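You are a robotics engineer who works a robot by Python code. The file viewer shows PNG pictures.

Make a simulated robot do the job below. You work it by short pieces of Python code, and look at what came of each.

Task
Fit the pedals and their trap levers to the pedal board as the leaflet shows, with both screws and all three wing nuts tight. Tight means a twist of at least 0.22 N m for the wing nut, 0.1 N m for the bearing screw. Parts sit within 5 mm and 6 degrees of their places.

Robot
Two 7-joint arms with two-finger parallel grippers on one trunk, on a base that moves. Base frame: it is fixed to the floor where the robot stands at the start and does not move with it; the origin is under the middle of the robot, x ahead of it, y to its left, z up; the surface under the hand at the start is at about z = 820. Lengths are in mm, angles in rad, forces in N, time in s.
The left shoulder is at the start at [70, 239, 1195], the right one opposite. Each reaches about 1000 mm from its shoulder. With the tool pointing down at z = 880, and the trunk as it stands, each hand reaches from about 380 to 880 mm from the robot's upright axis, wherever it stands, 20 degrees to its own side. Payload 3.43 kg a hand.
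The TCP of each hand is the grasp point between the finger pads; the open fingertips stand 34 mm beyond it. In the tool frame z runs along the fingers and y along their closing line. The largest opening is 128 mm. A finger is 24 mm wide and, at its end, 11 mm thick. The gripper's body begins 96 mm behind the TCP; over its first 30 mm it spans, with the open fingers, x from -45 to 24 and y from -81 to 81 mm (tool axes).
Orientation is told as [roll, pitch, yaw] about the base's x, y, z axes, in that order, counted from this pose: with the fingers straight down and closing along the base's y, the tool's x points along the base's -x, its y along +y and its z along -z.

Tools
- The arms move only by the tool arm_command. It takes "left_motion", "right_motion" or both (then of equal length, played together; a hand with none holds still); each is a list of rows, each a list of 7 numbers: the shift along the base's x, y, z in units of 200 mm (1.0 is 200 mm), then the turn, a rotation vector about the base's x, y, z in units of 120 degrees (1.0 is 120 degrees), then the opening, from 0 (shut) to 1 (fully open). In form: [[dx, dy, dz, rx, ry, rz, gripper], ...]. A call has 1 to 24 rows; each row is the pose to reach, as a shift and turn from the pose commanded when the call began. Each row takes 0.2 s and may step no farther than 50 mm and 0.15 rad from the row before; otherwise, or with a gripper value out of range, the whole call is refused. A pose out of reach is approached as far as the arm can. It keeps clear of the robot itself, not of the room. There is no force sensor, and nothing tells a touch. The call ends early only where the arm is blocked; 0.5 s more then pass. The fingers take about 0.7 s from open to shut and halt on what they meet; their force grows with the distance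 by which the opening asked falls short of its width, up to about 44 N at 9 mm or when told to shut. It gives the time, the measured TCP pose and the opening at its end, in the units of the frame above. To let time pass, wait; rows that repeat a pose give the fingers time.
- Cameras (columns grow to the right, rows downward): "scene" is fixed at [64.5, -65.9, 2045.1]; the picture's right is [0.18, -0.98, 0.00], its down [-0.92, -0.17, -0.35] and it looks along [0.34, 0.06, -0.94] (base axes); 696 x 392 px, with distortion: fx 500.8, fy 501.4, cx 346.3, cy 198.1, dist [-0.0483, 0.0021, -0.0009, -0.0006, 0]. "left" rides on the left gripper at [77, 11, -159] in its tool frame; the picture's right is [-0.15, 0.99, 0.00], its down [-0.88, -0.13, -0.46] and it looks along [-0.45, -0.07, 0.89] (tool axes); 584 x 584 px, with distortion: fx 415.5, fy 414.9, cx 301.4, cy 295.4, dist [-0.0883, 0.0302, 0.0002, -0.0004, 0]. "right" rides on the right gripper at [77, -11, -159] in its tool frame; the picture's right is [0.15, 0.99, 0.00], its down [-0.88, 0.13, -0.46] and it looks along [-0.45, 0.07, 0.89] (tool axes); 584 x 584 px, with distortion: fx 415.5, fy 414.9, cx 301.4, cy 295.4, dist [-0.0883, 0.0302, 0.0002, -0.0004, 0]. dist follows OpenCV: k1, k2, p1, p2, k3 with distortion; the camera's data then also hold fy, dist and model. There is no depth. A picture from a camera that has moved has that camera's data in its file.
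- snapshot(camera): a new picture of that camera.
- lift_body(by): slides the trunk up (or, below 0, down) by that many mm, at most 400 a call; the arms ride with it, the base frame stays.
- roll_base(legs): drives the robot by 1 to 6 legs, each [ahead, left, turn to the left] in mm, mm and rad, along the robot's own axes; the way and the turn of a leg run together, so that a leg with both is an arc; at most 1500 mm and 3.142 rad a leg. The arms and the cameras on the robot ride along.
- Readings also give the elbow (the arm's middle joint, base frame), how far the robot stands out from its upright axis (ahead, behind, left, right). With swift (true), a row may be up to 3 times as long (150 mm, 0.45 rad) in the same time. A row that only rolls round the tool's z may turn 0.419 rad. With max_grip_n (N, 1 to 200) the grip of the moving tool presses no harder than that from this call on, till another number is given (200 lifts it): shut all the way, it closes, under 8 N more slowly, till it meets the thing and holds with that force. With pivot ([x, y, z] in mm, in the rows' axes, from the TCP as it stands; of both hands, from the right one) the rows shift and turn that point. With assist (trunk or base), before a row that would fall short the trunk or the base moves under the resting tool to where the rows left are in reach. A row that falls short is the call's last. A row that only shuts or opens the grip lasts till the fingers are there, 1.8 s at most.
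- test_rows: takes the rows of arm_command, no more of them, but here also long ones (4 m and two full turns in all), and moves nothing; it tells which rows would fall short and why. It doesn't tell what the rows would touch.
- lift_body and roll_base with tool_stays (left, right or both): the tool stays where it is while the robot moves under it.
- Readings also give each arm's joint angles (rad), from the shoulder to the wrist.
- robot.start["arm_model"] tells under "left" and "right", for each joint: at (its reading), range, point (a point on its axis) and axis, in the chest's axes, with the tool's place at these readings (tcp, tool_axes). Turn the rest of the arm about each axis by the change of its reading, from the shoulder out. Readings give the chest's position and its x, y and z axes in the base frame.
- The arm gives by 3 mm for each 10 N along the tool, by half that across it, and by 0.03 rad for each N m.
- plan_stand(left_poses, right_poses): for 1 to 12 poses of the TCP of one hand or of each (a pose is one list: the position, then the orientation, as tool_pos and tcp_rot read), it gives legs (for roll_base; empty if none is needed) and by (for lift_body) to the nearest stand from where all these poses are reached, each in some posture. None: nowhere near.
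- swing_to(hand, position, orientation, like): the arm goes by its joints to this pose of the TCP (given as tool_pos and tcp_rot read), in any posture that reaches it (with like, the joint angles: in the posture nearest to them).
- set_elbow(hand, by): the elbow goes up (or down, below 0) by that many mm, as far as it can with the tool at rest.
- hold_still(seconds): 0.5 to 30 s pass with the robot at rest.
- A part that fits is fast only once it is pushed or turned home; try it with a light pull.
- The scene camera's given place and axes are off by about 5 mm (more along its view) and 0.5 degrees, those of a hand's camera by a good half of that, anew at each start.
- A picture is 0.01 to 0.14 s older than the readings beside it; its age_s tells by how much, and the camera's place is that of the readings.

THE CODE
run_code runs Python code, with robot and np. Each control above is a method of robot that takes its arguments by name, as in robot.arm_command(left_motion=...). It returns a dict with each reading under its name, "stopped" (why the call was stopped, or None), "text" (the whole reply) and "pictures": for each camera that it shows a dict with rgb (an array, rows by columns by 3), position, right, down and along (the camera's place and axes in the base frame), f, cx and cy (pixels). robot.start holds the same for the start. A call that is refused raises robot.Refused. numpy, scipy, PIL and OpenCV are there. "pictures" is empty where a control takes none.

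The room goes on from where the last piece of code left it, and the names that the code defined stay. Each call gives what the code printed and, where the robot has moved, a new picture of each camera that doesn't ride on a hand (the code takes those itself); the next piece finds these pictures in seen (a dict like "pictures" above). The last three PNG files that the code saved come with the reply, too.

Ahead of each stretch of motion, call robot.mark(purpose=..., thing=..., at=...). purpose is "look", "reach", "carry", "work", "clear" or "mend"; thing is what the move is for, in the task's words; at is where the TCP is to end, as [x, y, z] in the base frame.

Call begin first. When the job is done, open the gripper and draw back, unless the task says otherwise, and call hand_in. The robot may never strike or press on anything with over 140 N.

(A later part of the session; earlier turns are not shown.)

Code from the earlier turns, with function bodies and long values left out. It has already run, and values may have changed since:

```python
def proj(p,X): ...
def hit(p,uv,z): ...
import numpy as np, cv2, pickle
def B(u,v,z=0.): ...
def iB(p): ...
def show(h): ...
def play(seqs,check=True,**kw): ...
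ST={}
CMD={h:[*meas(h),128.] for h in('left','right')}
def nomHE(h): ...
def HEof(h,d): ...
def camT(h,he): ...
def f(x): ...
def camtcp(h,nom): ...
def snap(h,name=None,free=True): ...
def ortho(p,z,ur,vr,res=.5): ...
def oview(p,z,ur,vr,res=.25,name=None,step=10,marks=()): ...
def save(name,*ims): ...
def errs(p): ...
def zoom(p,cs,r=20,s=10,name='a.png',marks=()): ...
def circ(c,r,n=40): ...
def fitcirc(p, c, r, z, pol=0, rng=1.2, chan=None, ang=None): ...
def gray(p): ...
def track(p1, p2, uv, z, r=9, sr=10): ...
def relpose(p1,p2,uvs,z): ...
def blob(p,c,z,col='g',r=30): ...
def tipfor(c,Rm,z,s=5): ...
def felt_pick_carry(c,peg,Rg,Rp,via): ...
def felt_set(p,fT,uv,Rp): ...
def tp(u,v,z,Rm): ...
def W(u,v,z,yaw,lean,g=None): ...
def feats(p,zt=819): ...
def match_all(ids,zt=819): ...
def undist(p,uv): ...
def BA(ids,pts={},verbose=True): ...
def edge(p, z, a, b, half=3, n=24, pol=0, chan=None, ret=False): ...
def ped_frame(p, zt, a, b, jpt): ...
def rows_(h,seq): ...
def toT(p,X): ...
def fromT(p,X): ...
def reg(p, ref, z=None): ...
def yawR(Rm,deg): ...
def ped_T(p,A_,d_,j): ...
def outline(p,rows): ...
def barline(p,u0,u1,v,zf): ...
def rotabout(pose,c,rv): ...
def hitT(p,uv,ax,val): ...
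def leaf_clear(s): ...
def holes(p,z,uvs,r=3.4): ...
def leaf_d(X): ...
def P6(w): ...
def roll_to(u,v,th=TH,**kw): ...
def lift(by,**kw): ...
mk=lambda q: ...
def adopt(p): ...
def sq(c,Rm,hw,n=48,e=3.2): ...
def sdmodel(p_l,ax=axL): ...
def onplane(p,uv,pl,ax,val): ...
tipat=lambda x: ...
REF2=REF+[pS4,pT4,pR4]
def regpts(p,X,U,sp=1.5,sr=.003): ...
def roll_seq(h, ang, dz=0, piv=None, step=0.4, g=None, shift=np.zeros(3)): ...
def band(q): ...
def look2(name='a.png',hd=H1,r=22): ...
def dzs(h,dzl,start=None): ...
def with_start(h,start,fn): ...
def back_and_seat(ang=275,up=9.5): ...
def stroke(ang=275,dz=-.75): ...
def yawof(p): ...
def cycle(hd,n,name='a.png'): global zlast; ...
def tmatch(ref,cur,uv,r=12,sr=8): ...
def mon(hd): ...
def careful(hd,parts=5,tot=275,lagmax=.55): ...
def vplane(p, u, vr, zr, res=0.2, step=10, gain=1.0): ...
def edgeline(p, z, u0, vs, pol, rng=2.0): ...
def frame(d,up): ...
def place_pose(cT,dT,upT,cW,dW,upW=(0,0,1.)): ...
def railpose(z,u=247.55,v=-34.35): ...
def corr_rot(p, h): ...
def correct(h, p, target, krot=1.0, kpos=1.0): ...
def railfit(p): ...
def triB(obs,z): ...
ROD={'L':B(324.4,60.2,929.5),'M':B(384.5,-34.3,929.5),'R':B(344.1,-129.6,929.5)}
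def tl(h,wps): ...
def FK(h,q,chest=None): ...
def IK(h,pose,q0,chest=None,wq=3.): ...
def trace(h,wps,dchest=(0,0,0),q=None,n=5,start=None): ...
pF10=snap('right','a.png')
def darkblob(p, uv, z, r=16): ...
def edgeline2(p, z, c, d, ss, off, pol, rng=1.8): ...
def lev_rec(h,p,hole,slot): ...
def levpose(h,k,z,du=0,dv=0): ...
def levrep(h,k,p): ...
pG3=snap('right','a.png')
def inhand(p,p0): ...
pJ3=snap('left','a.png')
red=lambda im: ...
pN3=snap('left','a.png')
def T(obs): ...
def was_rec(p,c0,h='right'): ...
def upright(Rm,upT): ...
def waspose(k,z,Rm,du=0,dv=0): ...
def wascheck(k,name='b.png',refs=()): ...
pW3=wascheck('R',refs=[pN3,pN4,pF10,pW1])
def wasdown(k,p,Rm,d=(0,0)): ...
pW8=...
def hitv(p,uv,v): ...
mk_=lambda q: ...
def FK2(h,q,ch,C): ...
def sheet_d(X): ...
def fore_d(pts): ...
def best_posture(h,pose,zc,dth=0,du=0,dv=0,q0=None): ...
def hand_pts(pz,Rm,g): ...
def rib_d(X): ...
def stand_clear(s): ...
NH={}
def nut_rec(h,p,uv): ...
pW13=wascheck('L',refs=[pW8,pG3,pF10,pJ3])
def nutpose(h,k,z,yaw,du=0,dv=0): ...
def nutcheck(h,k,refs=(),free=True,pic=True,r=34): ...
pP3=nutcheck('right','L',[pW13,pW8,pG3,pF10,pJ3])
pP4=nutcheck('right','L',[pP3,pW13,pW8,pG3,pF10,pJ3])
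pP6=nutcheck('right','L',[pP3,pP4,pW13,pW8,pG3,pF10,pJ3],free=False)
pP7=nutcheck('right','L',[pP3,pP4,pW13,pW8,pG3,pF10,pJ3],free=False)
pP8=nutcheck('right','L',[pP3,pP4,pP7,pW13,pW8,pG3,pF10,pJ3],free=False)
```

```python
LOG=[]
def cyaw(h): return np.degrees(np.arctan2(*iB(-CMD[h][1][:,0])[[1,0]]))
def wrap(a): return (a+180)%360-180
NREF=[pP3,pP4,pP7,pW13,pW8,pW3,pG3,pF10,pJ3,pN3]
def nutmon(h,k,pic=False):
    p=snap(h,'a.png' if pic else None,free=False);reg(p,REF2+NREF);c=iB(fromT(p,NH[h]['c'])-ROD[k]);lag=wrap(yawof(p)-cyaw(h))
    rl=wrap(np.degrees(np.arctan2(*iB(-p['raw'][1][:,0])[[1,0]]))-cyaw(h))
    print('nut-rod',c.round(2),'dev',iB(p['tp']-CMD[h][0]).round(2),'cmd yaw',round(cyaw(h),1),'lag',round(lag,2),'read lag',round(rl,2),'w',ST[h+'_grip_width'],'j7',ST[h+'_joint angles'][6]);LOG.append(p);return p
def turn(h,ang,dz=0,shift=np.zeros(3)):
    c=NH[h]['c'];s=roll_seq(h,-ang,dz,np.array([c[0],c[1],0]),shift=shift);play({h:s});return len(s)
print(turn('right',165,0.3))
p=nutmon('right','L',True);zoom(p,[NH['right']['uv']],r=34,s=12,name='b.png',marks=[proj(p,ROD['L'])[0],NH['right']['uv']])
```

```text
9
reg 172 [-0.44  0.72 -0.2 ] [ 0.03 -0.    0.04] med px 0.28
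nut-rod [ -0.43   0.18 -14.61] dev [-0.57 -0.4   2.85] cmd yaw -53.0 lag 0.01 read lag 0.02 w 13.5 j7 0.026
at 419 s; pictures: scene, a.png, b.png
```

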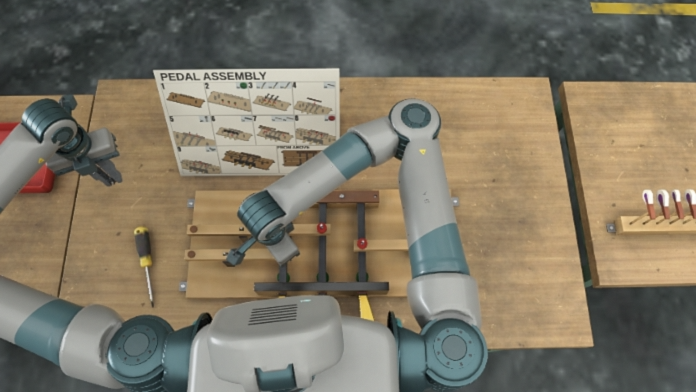

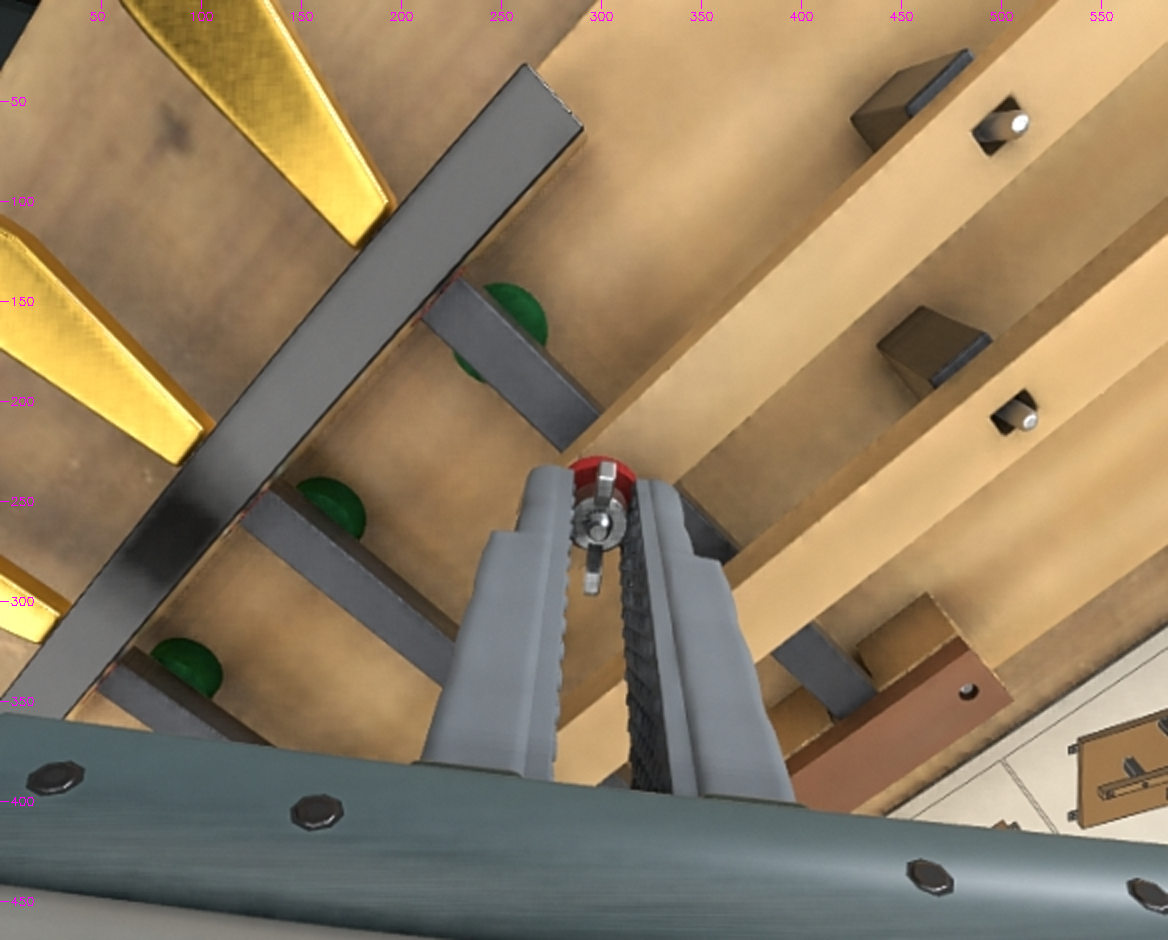

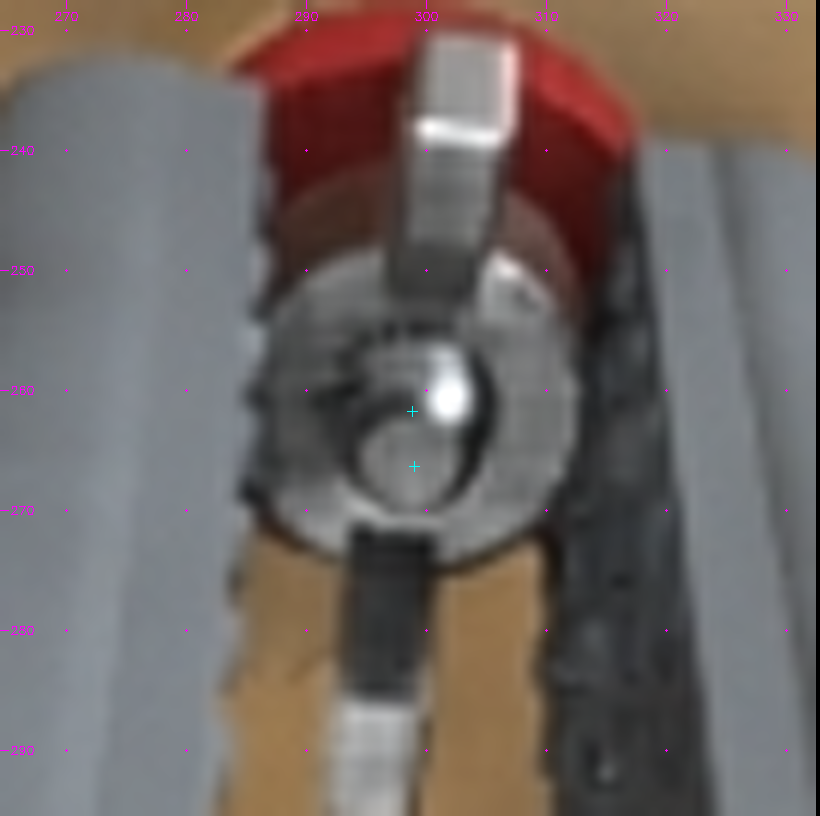

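```python
print(turn('right',168,0.3))
p=nutmon('right','L',True);zoom(p,[NH['right']['uv']],r=34,s=12,name='b.png',marks=[proj(p,ROD['L'])[0],NH['right']['uv']]);print(ST["right joints allow a turn about the tool's z of"])
```

```text
9
reg 104 [ 0.58 -0.72 -0.59] [ 0.   -0.02  0.02] med px 0.13
nut-rod [ -0.59  -0.01 -15.98] dev [-0.9  -0.68  1.18] cmd yaw 139.0 lag 0.01 read lag -0.03 w 13.5 j7 2.96
[0.0, -5.934]
at 421 s; pictures: scene, a.png, b.png
```

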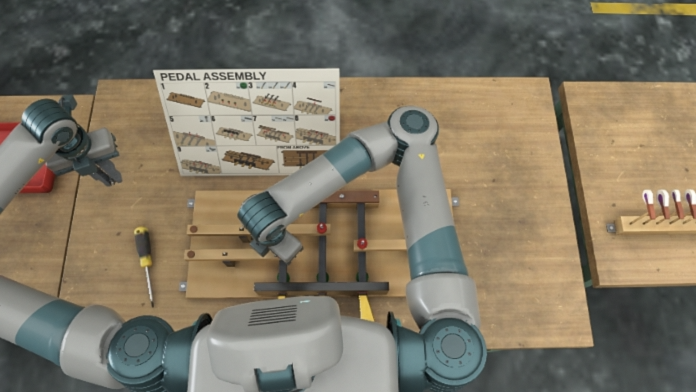

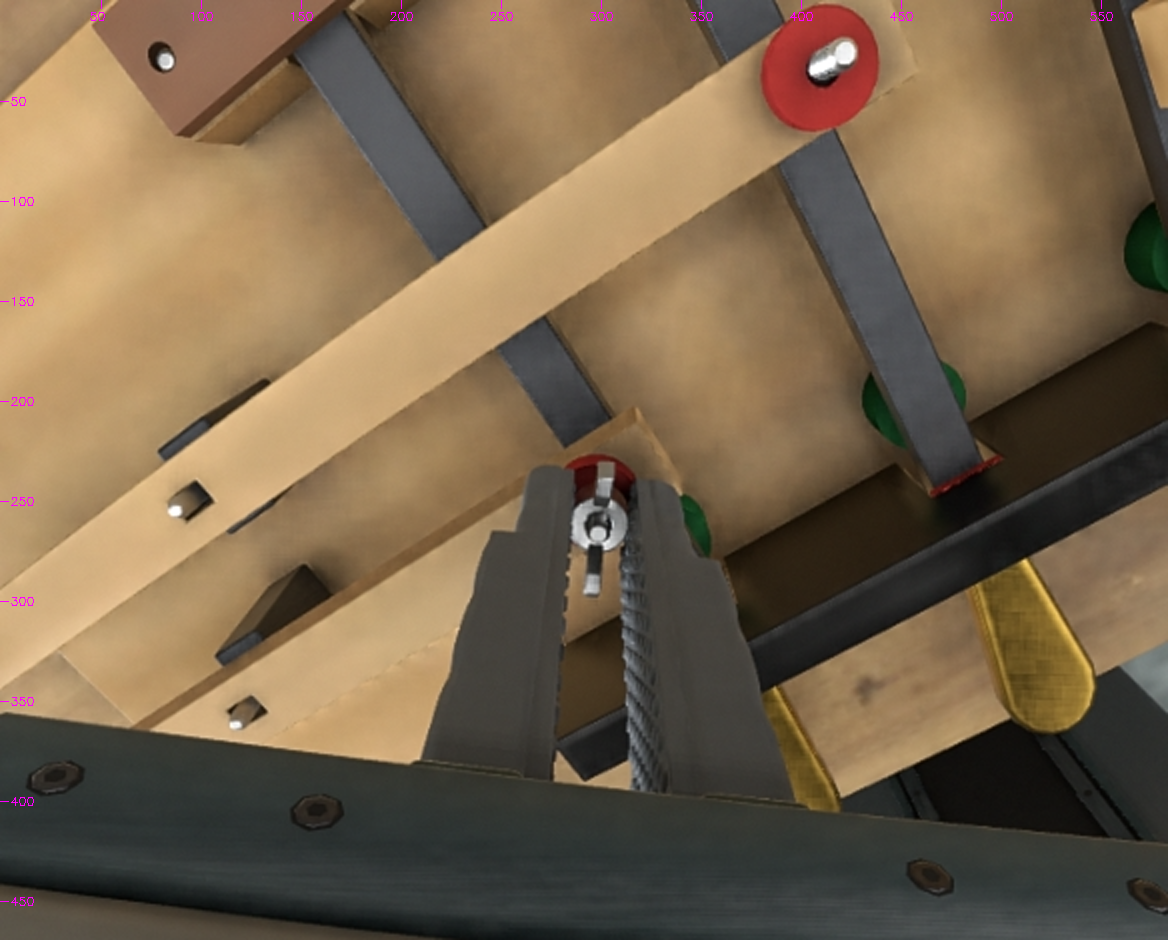

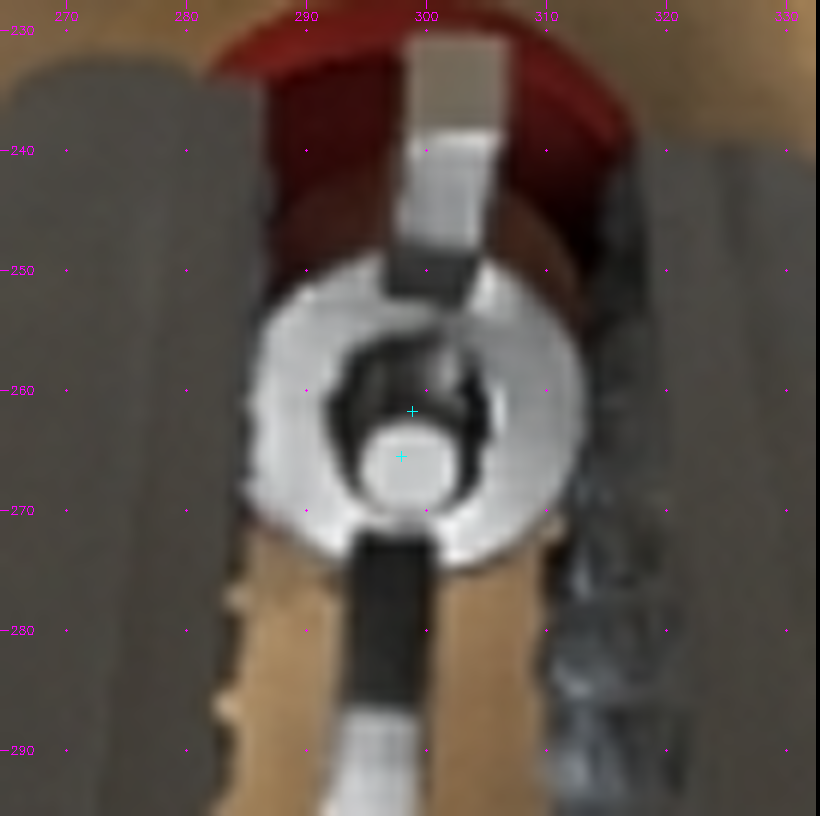

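```python
def regrip(h,ang=338,dz=0,shift=np.zeros(3),g=43):
    p0,Rm,_=CMD[h];o=[p0,Rm,g]
    s=with_start(h,o,lambda:roll_seq(h,ang,dz,None,shift=shift));s=[o]+s+[s[-1]]+[[s[-1][0],s[-1][1],0]];play({h:s});return len(s)
print(regrip('right',338,0.8,B(0.2,0.2,0)))
NH['right']['c0']=NH['right']['c'].copy()
p=nutmon('right','L',True);zoom(p,[NH['right']['uv']],r=34,s=12,name='b.png',marks=[proj(p,ROD['L'])[0],NH['right']['uv']]);print(ST["right joints allow a turn about the tool's z of"])
```

```text
20
reg 122 [-0.02 -1.43  0.47] [-0.02 -0.02  0.09] med px 0.2
nut-rod [  0.18  -0.58 -16.43] dev [-0.29 -1.36 -0.07] cmd yaw 117.0 lag 0.05 read lag 0.02 w 12.8 j7 -2.932
[5.934, 0.0]
at 426 s; pictures: scene, a.png, b.png
```

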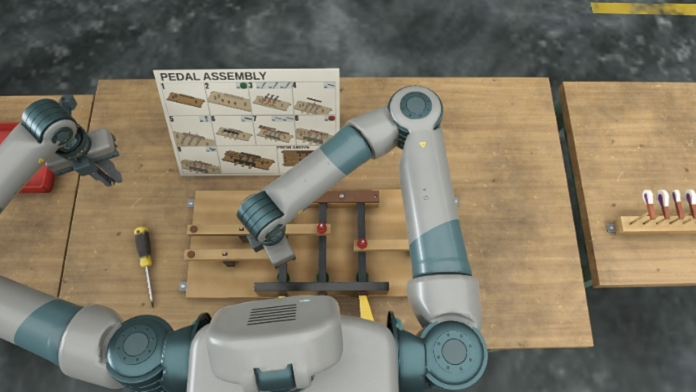

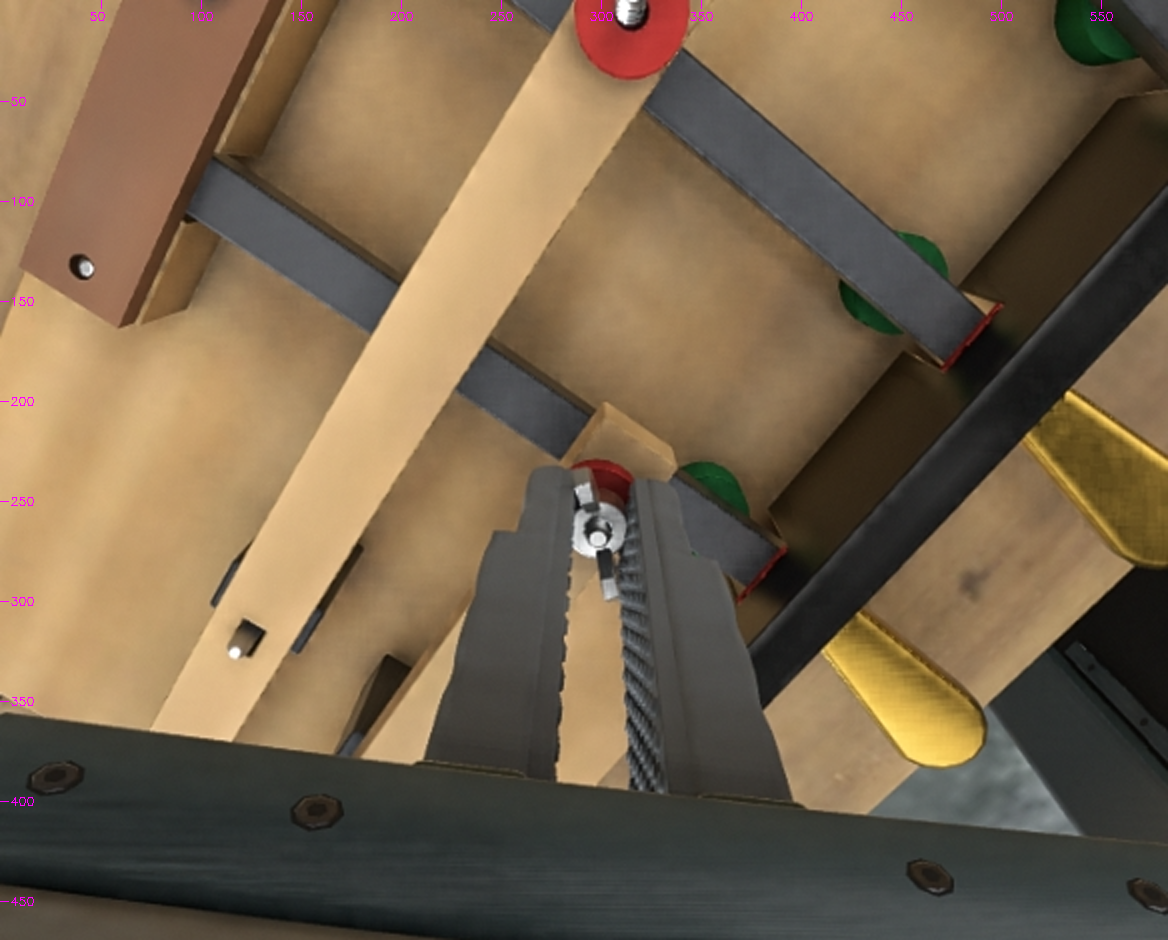

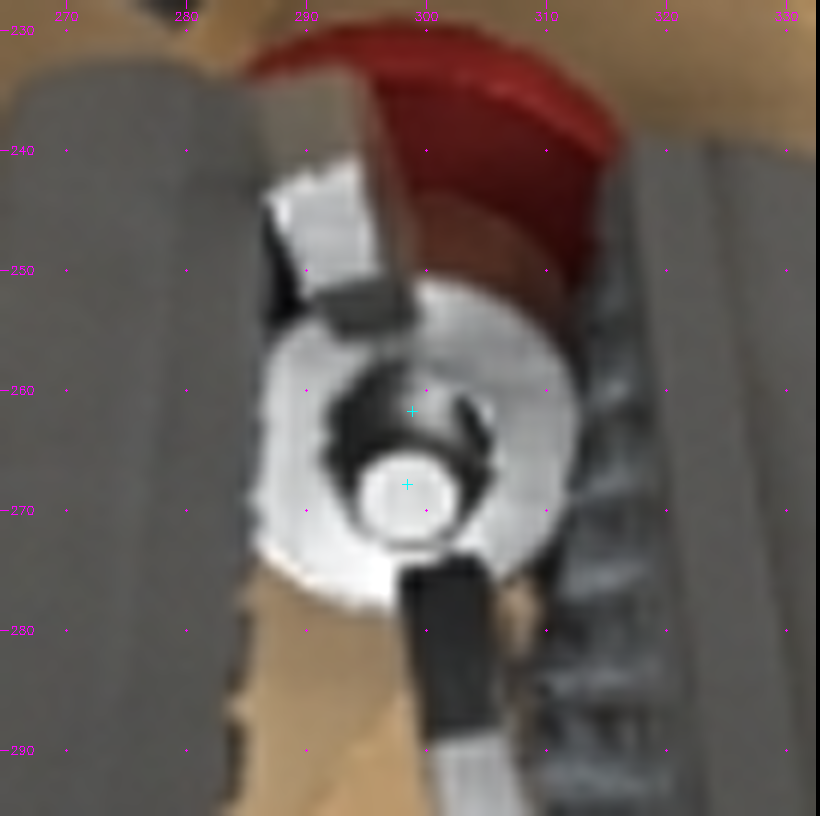

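```python
def rodtool(p,uv0,h):
    a=fitcirc(p,hit(p,uv0,929.5),2.1,929.5,pol=-1,rng=.9);t=toT(p,a[0]);print('rod top in tool',t.round(2),'world',iB(a[0]).round(2),np.round(a[1:],2));return t
t=rodtool(p,(298.6,268.7),'right');NH['right']['c'][:2]=t[:2]
print(turn('right',336,-0.9))
p=nutmon('right','L',True);zoom(p,[NH['right']['uv']],r=34,s=12,name='b.png',marks=[proj(p,ROD['L'])[0],NH['right']['uv']]);print(ST["right joints allow a turn about the tool's z of"]);t=rodtool(p,(298.6,269.3),'right')
```

```text
rod top in tool [-1.46  0.29 23.56] world [324.06  60.62 929.5 ] [1.92 0.04]
17
reg 113 [ 0.31 -0.85  0.2 ] [-0.03  0.01  0.03] med px 0.16
nut-rod [ -0.92   0.92 -18.05] dev [-0.99 -1.02 -0.78] cmd yaw 141.0 lag -0.2 read lag -0.14 w 12.7 j7 2.925
[0.0, -5.934]
rod top in tool [-1.29  0.25 21.95] world [323.56  61.05 929.5 ] [1.96 0.06]
at 430 s; pictures: scene, a.png, b.png
```

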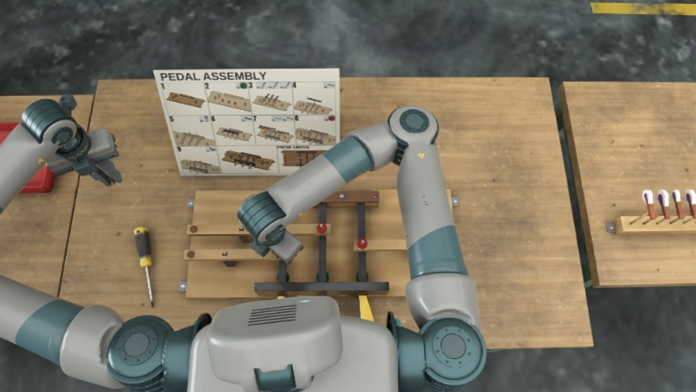

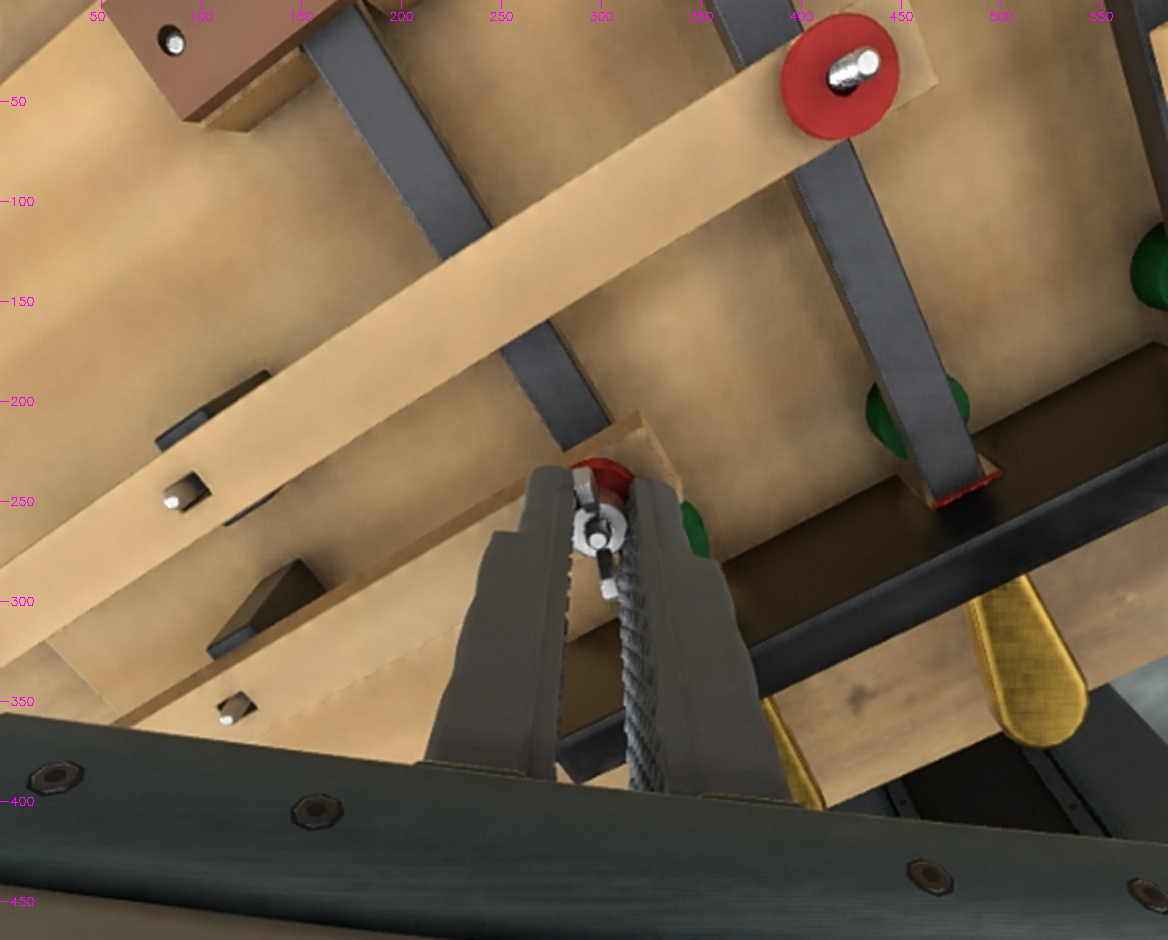

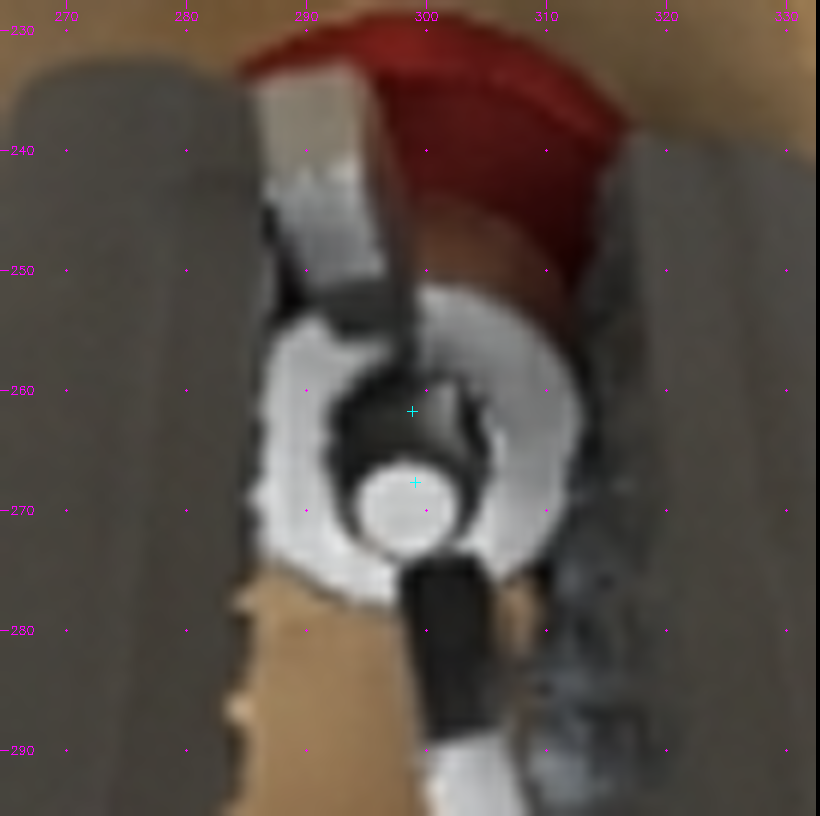

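```python
c=NH['right']['c'];sh=CMD['right'][1]@np.array([c[0],c[1],0])*0.8;print(iB(sh))
print(regrip('right',336,1.0,sh))
p=nutmon('right','L',True);zoom(p,[NH['right']['uv']],r=34,s=12,name='b.png',marks=[proj(p,ROD['L'])[0],NH['right']['uv']]);print(ST["right joints allow a turn about the tool's z of"]);t=rodtool(p,(298.6,268),'right')
```

```text
[-1.05  0.56  0.  ]
20
reg 119 [ 0.34 -1.49 -0.06] [-0.03 -0.01 -0.06] med px 0.24
nut-rod [ -0.21   1.26 -16.56] dev [ 0.22 -1.44 -0.29] cmd yaw 117.0 lag -0.02 read lag 0.08 w 12.8 j7 -2.925
[5.934, 0.0]
rod top in tool [-2.38  0.21 23.43] world [323.71  62.43 929.5 ] [2.01 0.06]
at 435 s; pictures: scene, a.png, b.png
```

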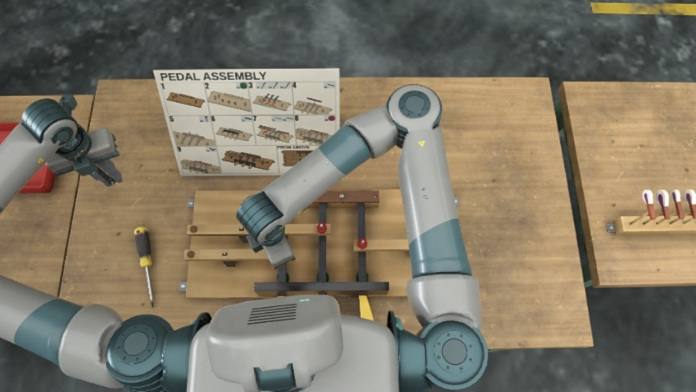

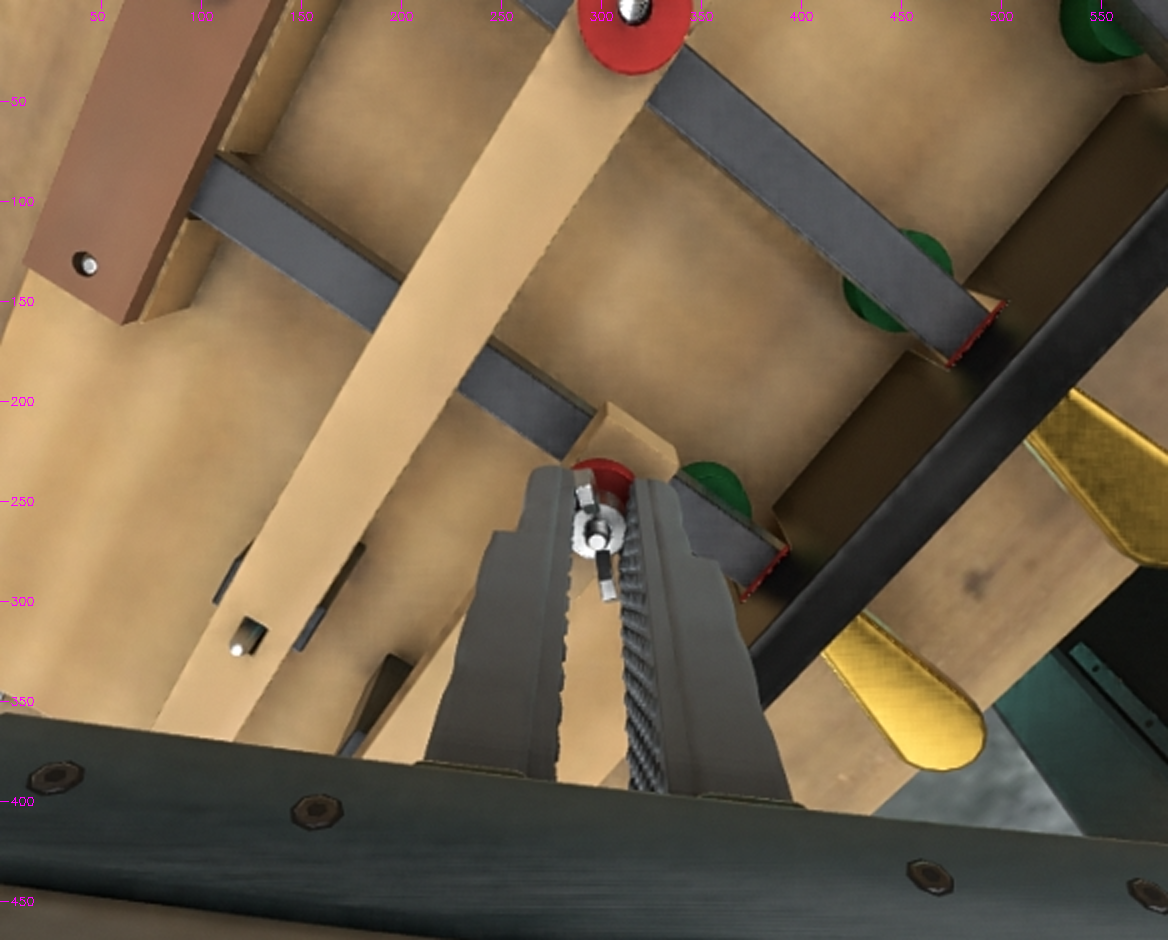

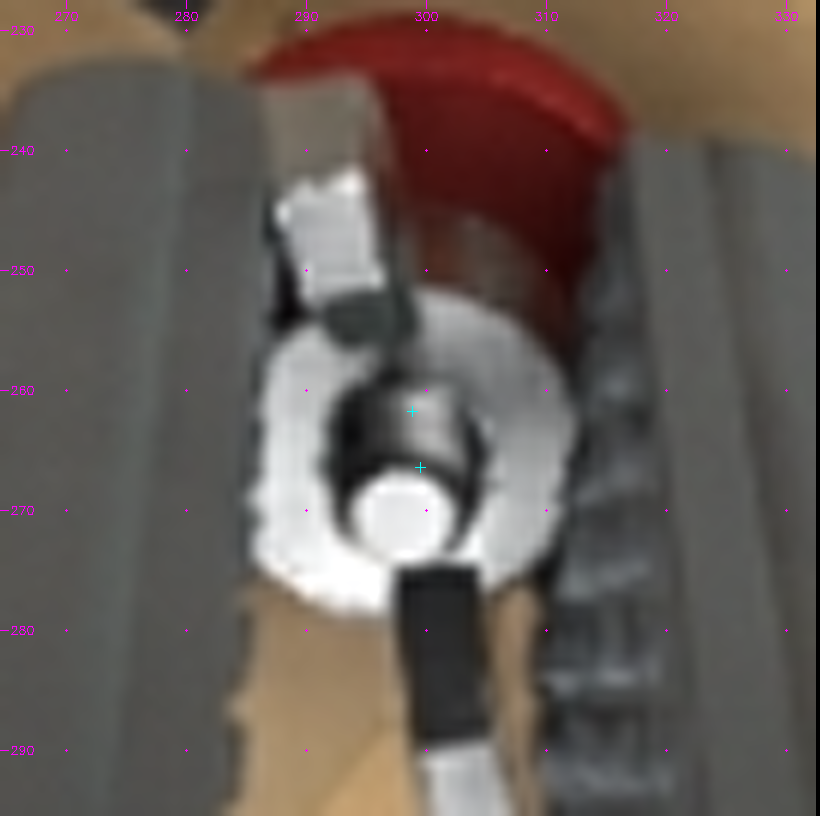

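```python
pq=LOG[-1]
save('a.png',oview(pP3,861,(240,460),(35,85),res=.2,step=10),oview(LOG[-3],861,(240,460),(35,85),res=.2,step=10),oview(pq,861,(240,460),(35,85),res=.2,step=10),oview(pP3,904,(300,350),(25,75),res=.2,step=5),oview(pq,904,(300,350),(25,75),res=.2,step=5)) if False else None
a=[oview(q,861,(240,460),(35,85),res=.2,step=10) for q in (pP3,LOG[-3],pq)]
save('a.png',*a)
save('b.png',*[oview(q,904,(300,350),(25,75),res=.1,step=5) for q in (pP3,LOG[-3],pq)])
```

```text
at 435 s; pictures: a.png, b.png
```

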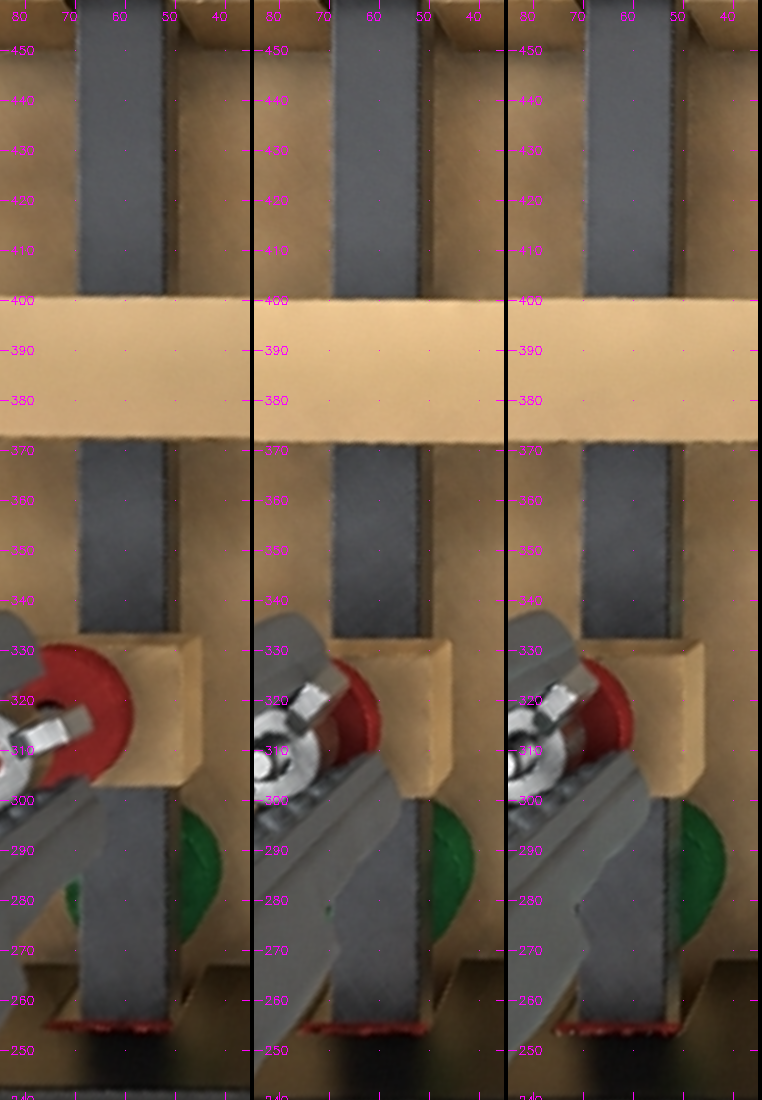

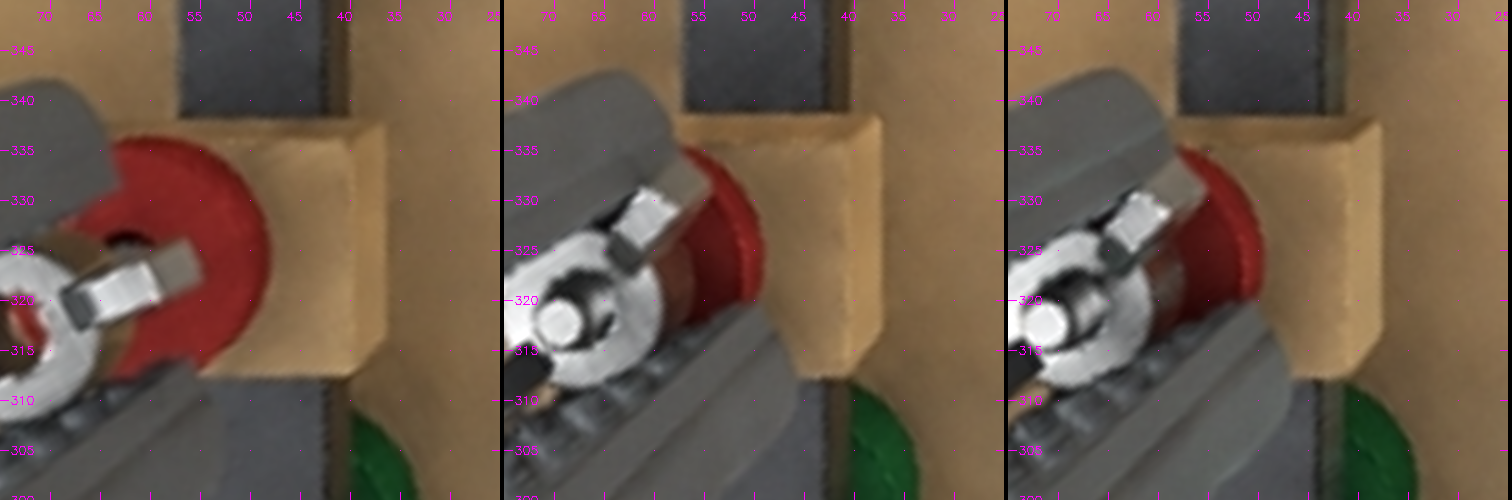

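```python
NH['right']['c'][:2]=[-2.1,0.2]
def zz(p,h,k): zoom(p,[NH[h]['uv']],r=34,s=12,name='b.png',marks=[proj(p,ROD[k])[0],NH[h]['uv']])
def creep(h,k,steps,lim=0.25,pitch=1.0,shift=None):
    for i,a in enumerate(steps):
        turn(h,a,-pitch*a/360,np.zeros(3) if (shift is None or i) else shift);p=nutmon(h,k)
        if wrap(yawof(p)-cyaw(h))>lim: break
    zz(p,h,k);save('a.png',cv2.resize(p['rgb'][:420],None,fx=2,fy=2,interpolation=cv2.INTER_CUBIC));return p
p=creep('right','L',[112,112,112],shift=B(0.5,-1.1,0))
```

```text
reg 99 [-2.03  0.63 -1.02] [0.02 0.01 0.13] med px 0.13
nut-rod [ -0.63   1.89 -17.3 ] dev [-0.3  -0.26 -0.73] cmd yaw 5.0 lag -0.05 read lag -0.16 w 12.7 j7 -0.97
reg 249 [-0.5   0.89 -0.42] [-0.02 -0.01  0.12] med px 0.19
nut-rod [ -0.69   2.81 -17.77] dev [-0.37  0.56 -0.9 ] cmd yaw -107.0 lag 0.18 read lag 0.05 w 12.7 j7 0.972
reg 100 [ 0.11 -1.33 -0.55] [-0.01 -0.01  0.05] med px 0.13
nut-rod [ -0.92   1.47 -18.06] dev [-0.77 -0.98 -0.85] cmd yaw 141.0 lag -0.12 read lag -0.14 w 12.7 j7 2.925
at 441 s; pictures: scene, b.png, a.png
```

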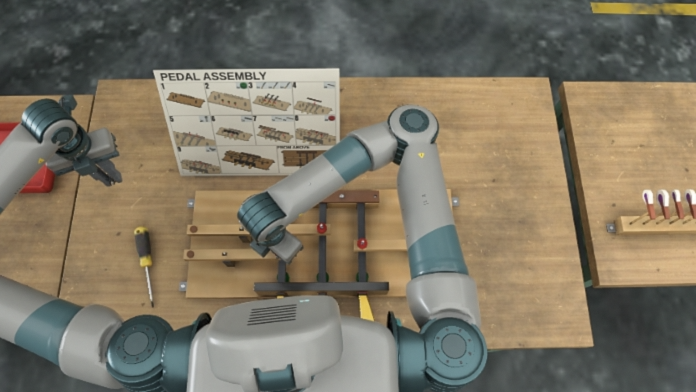

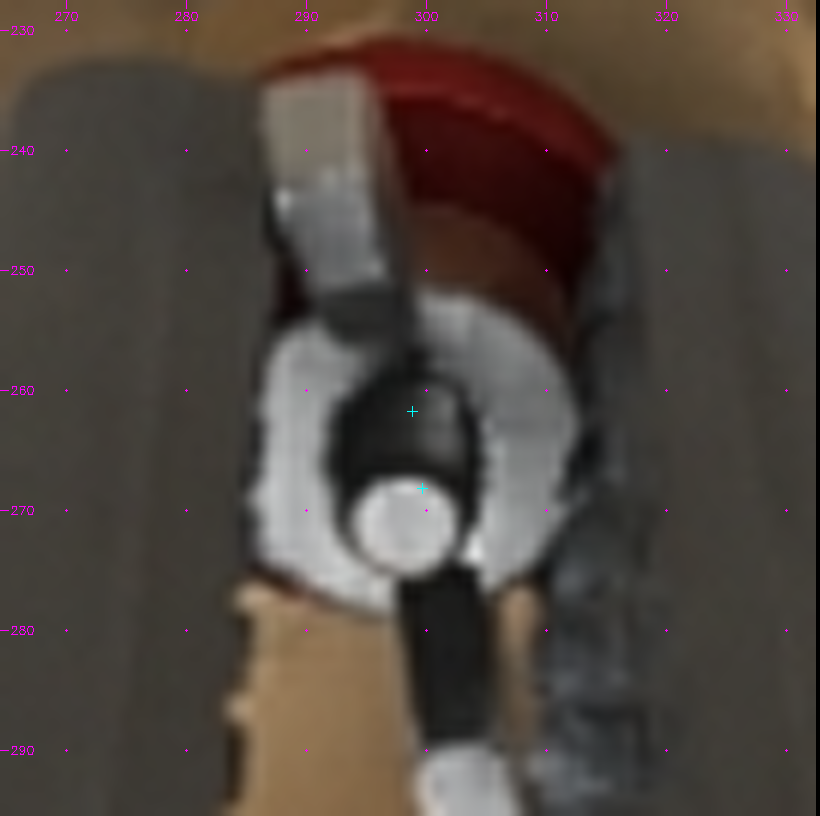

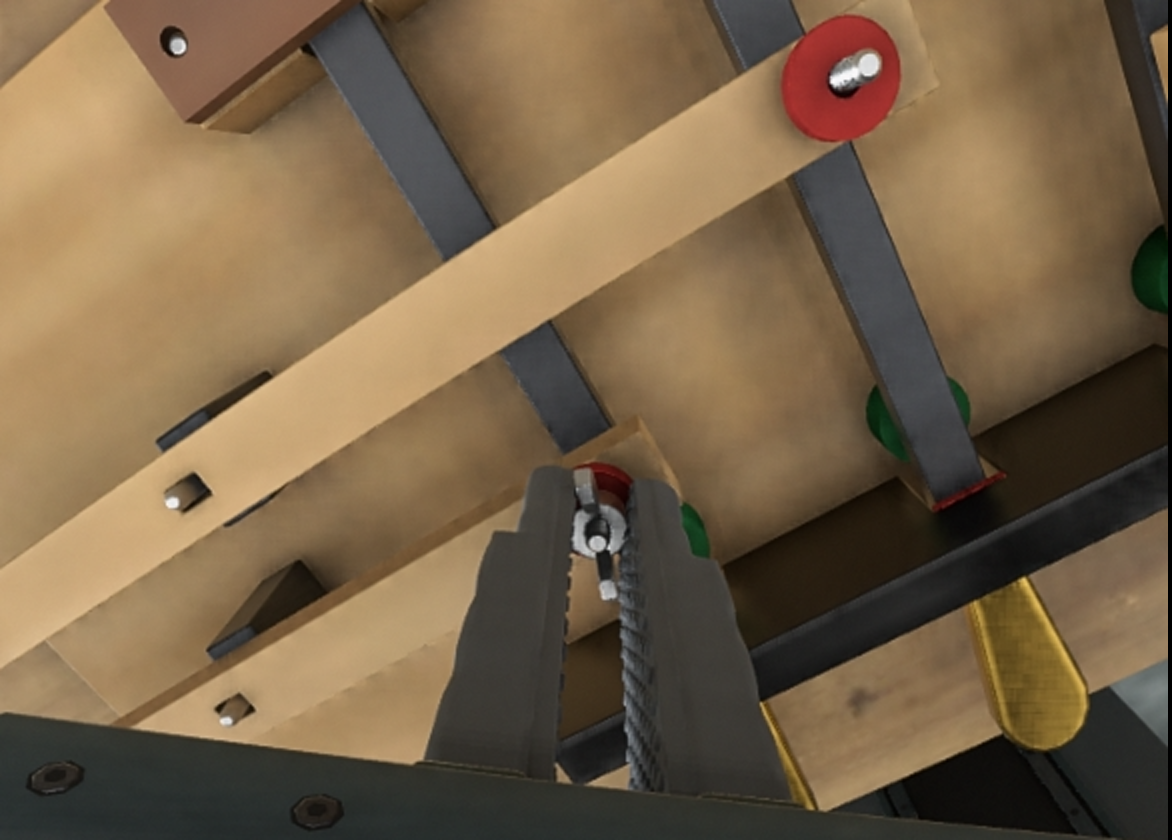

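```python
print(iB(CMD['right'][0]))
sh=B(323.9,62.6,0)-CMD['right'][0];sh[2]=0;print(iB(sh))
regrip('right',336,0.4,sh)
p=nutmon('right','L');t=rodtool(p,(298.3,269),'right');NH['right']['c'][:2]=t[:2]*.8
p=creep('right','L',[60,60,60,60,48,48],lim=0.33)
```

```text
[325.7   61.53 952.31]
[-1.8   1.07  0.  ]
reg 116 [ 0.03 -1.95  0.71] [-0.04 -0.04  0.06] med px 0.19
nut-rod [ -0.62   2.9  -16.57] dev [ 0.95 -1.18  0.23] cmd yaw 117.0 lag 0.14 read lag 0.19 w 12.7 j7 -2.932
rod top in tool [-1.71  0.29 23.43] world [323.84  62.75 929.5 ] [2.01 0.05]
reg 262 [-0.37 -1.37 -0.3 ] [-0.02  0.    0.04] med px 0.17
nut-rod [ -0.51   2.22 -17.44] dev [ 0.75 -1.02 -0.47] cmd yaw 57.0 lag -0.22 read lag -0.14 w 12.7 j7 -1.874
reg 88 [-0.78 -0.35 -0.39] [-0.01  0.01 -0.02] med px 0.14
nut-rod [ -0.76   2.15 -17.69] dev [ 0.51 -1.04 -0.56] cmd yaw -3.0 lag -0.1 read lag -0.01 w 12.7 j7 -0.831
reg 179 [ 0.12  0.54 -0.14] [ 0.02 -0.03 -0.01] med px 0.29
nut-rod [ -0.58   2.58 -17.46] dev [ 0.75 -0.54 -0.18] cmd yaw -63.0 lag -0.07 read lag -0.0 w 12.7 j7 0.213
reg 200 [ 0.25  0.63 -0.2 ] [ 0.01 -0.02  0.01] med px 0.16
nut-rod [ -1.11   2.9  -18.14] dev [ 0.13 -0.47 -0.68] cmd yaw -123.0 lag -0.39 read lag -0.39 w 12.7 j7 1.264
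reg 115 [ 1.05 -0.15  0.1 ] [ 0.03 -0.01  0.03] med px 0.11
nut-rod [ -1.     2.58 -18.29] dev [ 0.15 -0.98 -0.69] cmd yaw -171.0 lag -0.17 read lag -0.18 w 12.7 j7 2.1
reg 101 [ 0.5  -1.37  0.13] [-0.01 -0.01  0.05] med px 0.16
nut-rod [ -1.06   2.67 -18.17] dev [ 0.08 -0.82 -0.44] cmd yaw 141.0 lag -0.05 read lag -0.09 w 12.7 j7 2.932
at 454 s; pictures: scene, b.png, a.png
```

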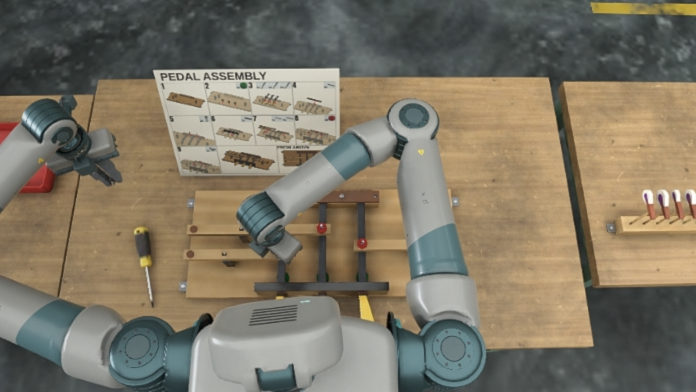

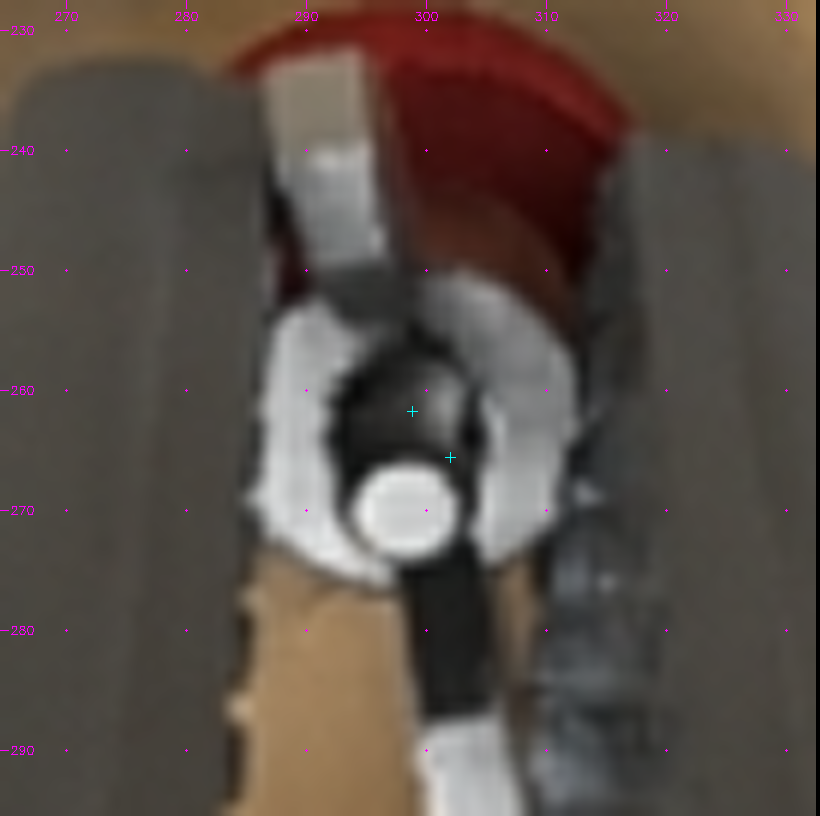

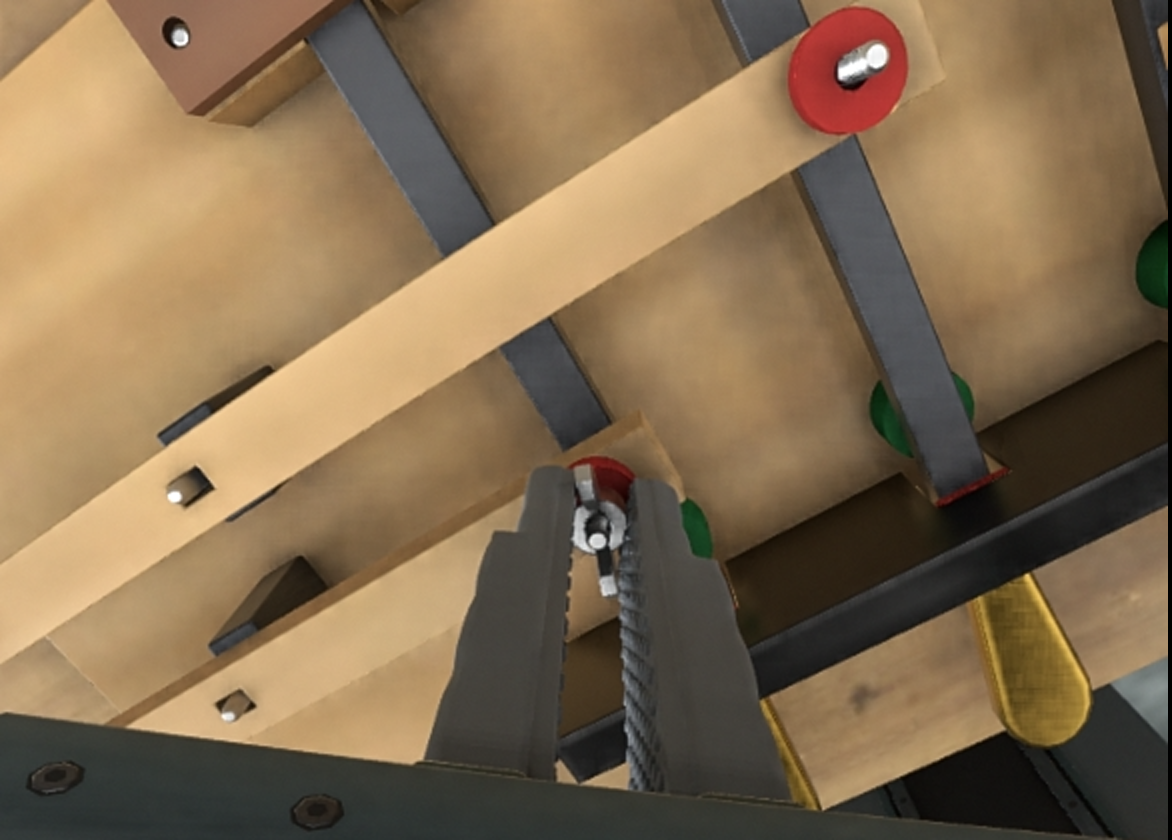

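```python
p0,Rm,g=CMD['right'];play({'right':[[p0+B(0.7,-2.3,0),Rm,g]]})
p=nutmon('right','L');t=rodtool(p,(298.3,270),'right');rodw=fromT(p,t)
sh=rodw-B(0.5,-1.2,0)-CMD['right'][0];sh[2]=0;print(iB(sh))
regrip('right',336,0.5,sh)
p=nutmon('right','L');t=rodtool(p,(298.3,269),'right');NH['right']['c'][:2]=t[:2]*.8;zz(p,'right','L')
```

```text
reg 92 [ 0.23 -1.17 -0.72] [ 0.   -0.02  0.02] med px 0.16
nut-rod [ -0.98   2.17 -17.99] dev [-0.57  0.84 -0.26] cmd yaw 141.0 lag -0.13 read lag -0.14 w 12.7 j7 2.932
rod top in tool [-1.36  0.26 22.  ] world [323.31  62.29 929.5 ] [1.97 0.07]
[-2.17  2.76  0.  ]
reg 112 [ 0.68 -1.42 -0.2 ] [-0.02 -0.05  0.01] med px 0.18
nut-rod [ -1.53   2.64 -17.71] dev [ 0.56 -1.64 -0.48] cmd yaw 117.0 lag -0.01 read lag -0.04 w 12.8 j7 -2.92
rod top in tool [-0.42  0.19 22.29] world [323.19  62.07 929.5 ] [2.03 0.07]
at 460 s; pictures: scene, b.png
```

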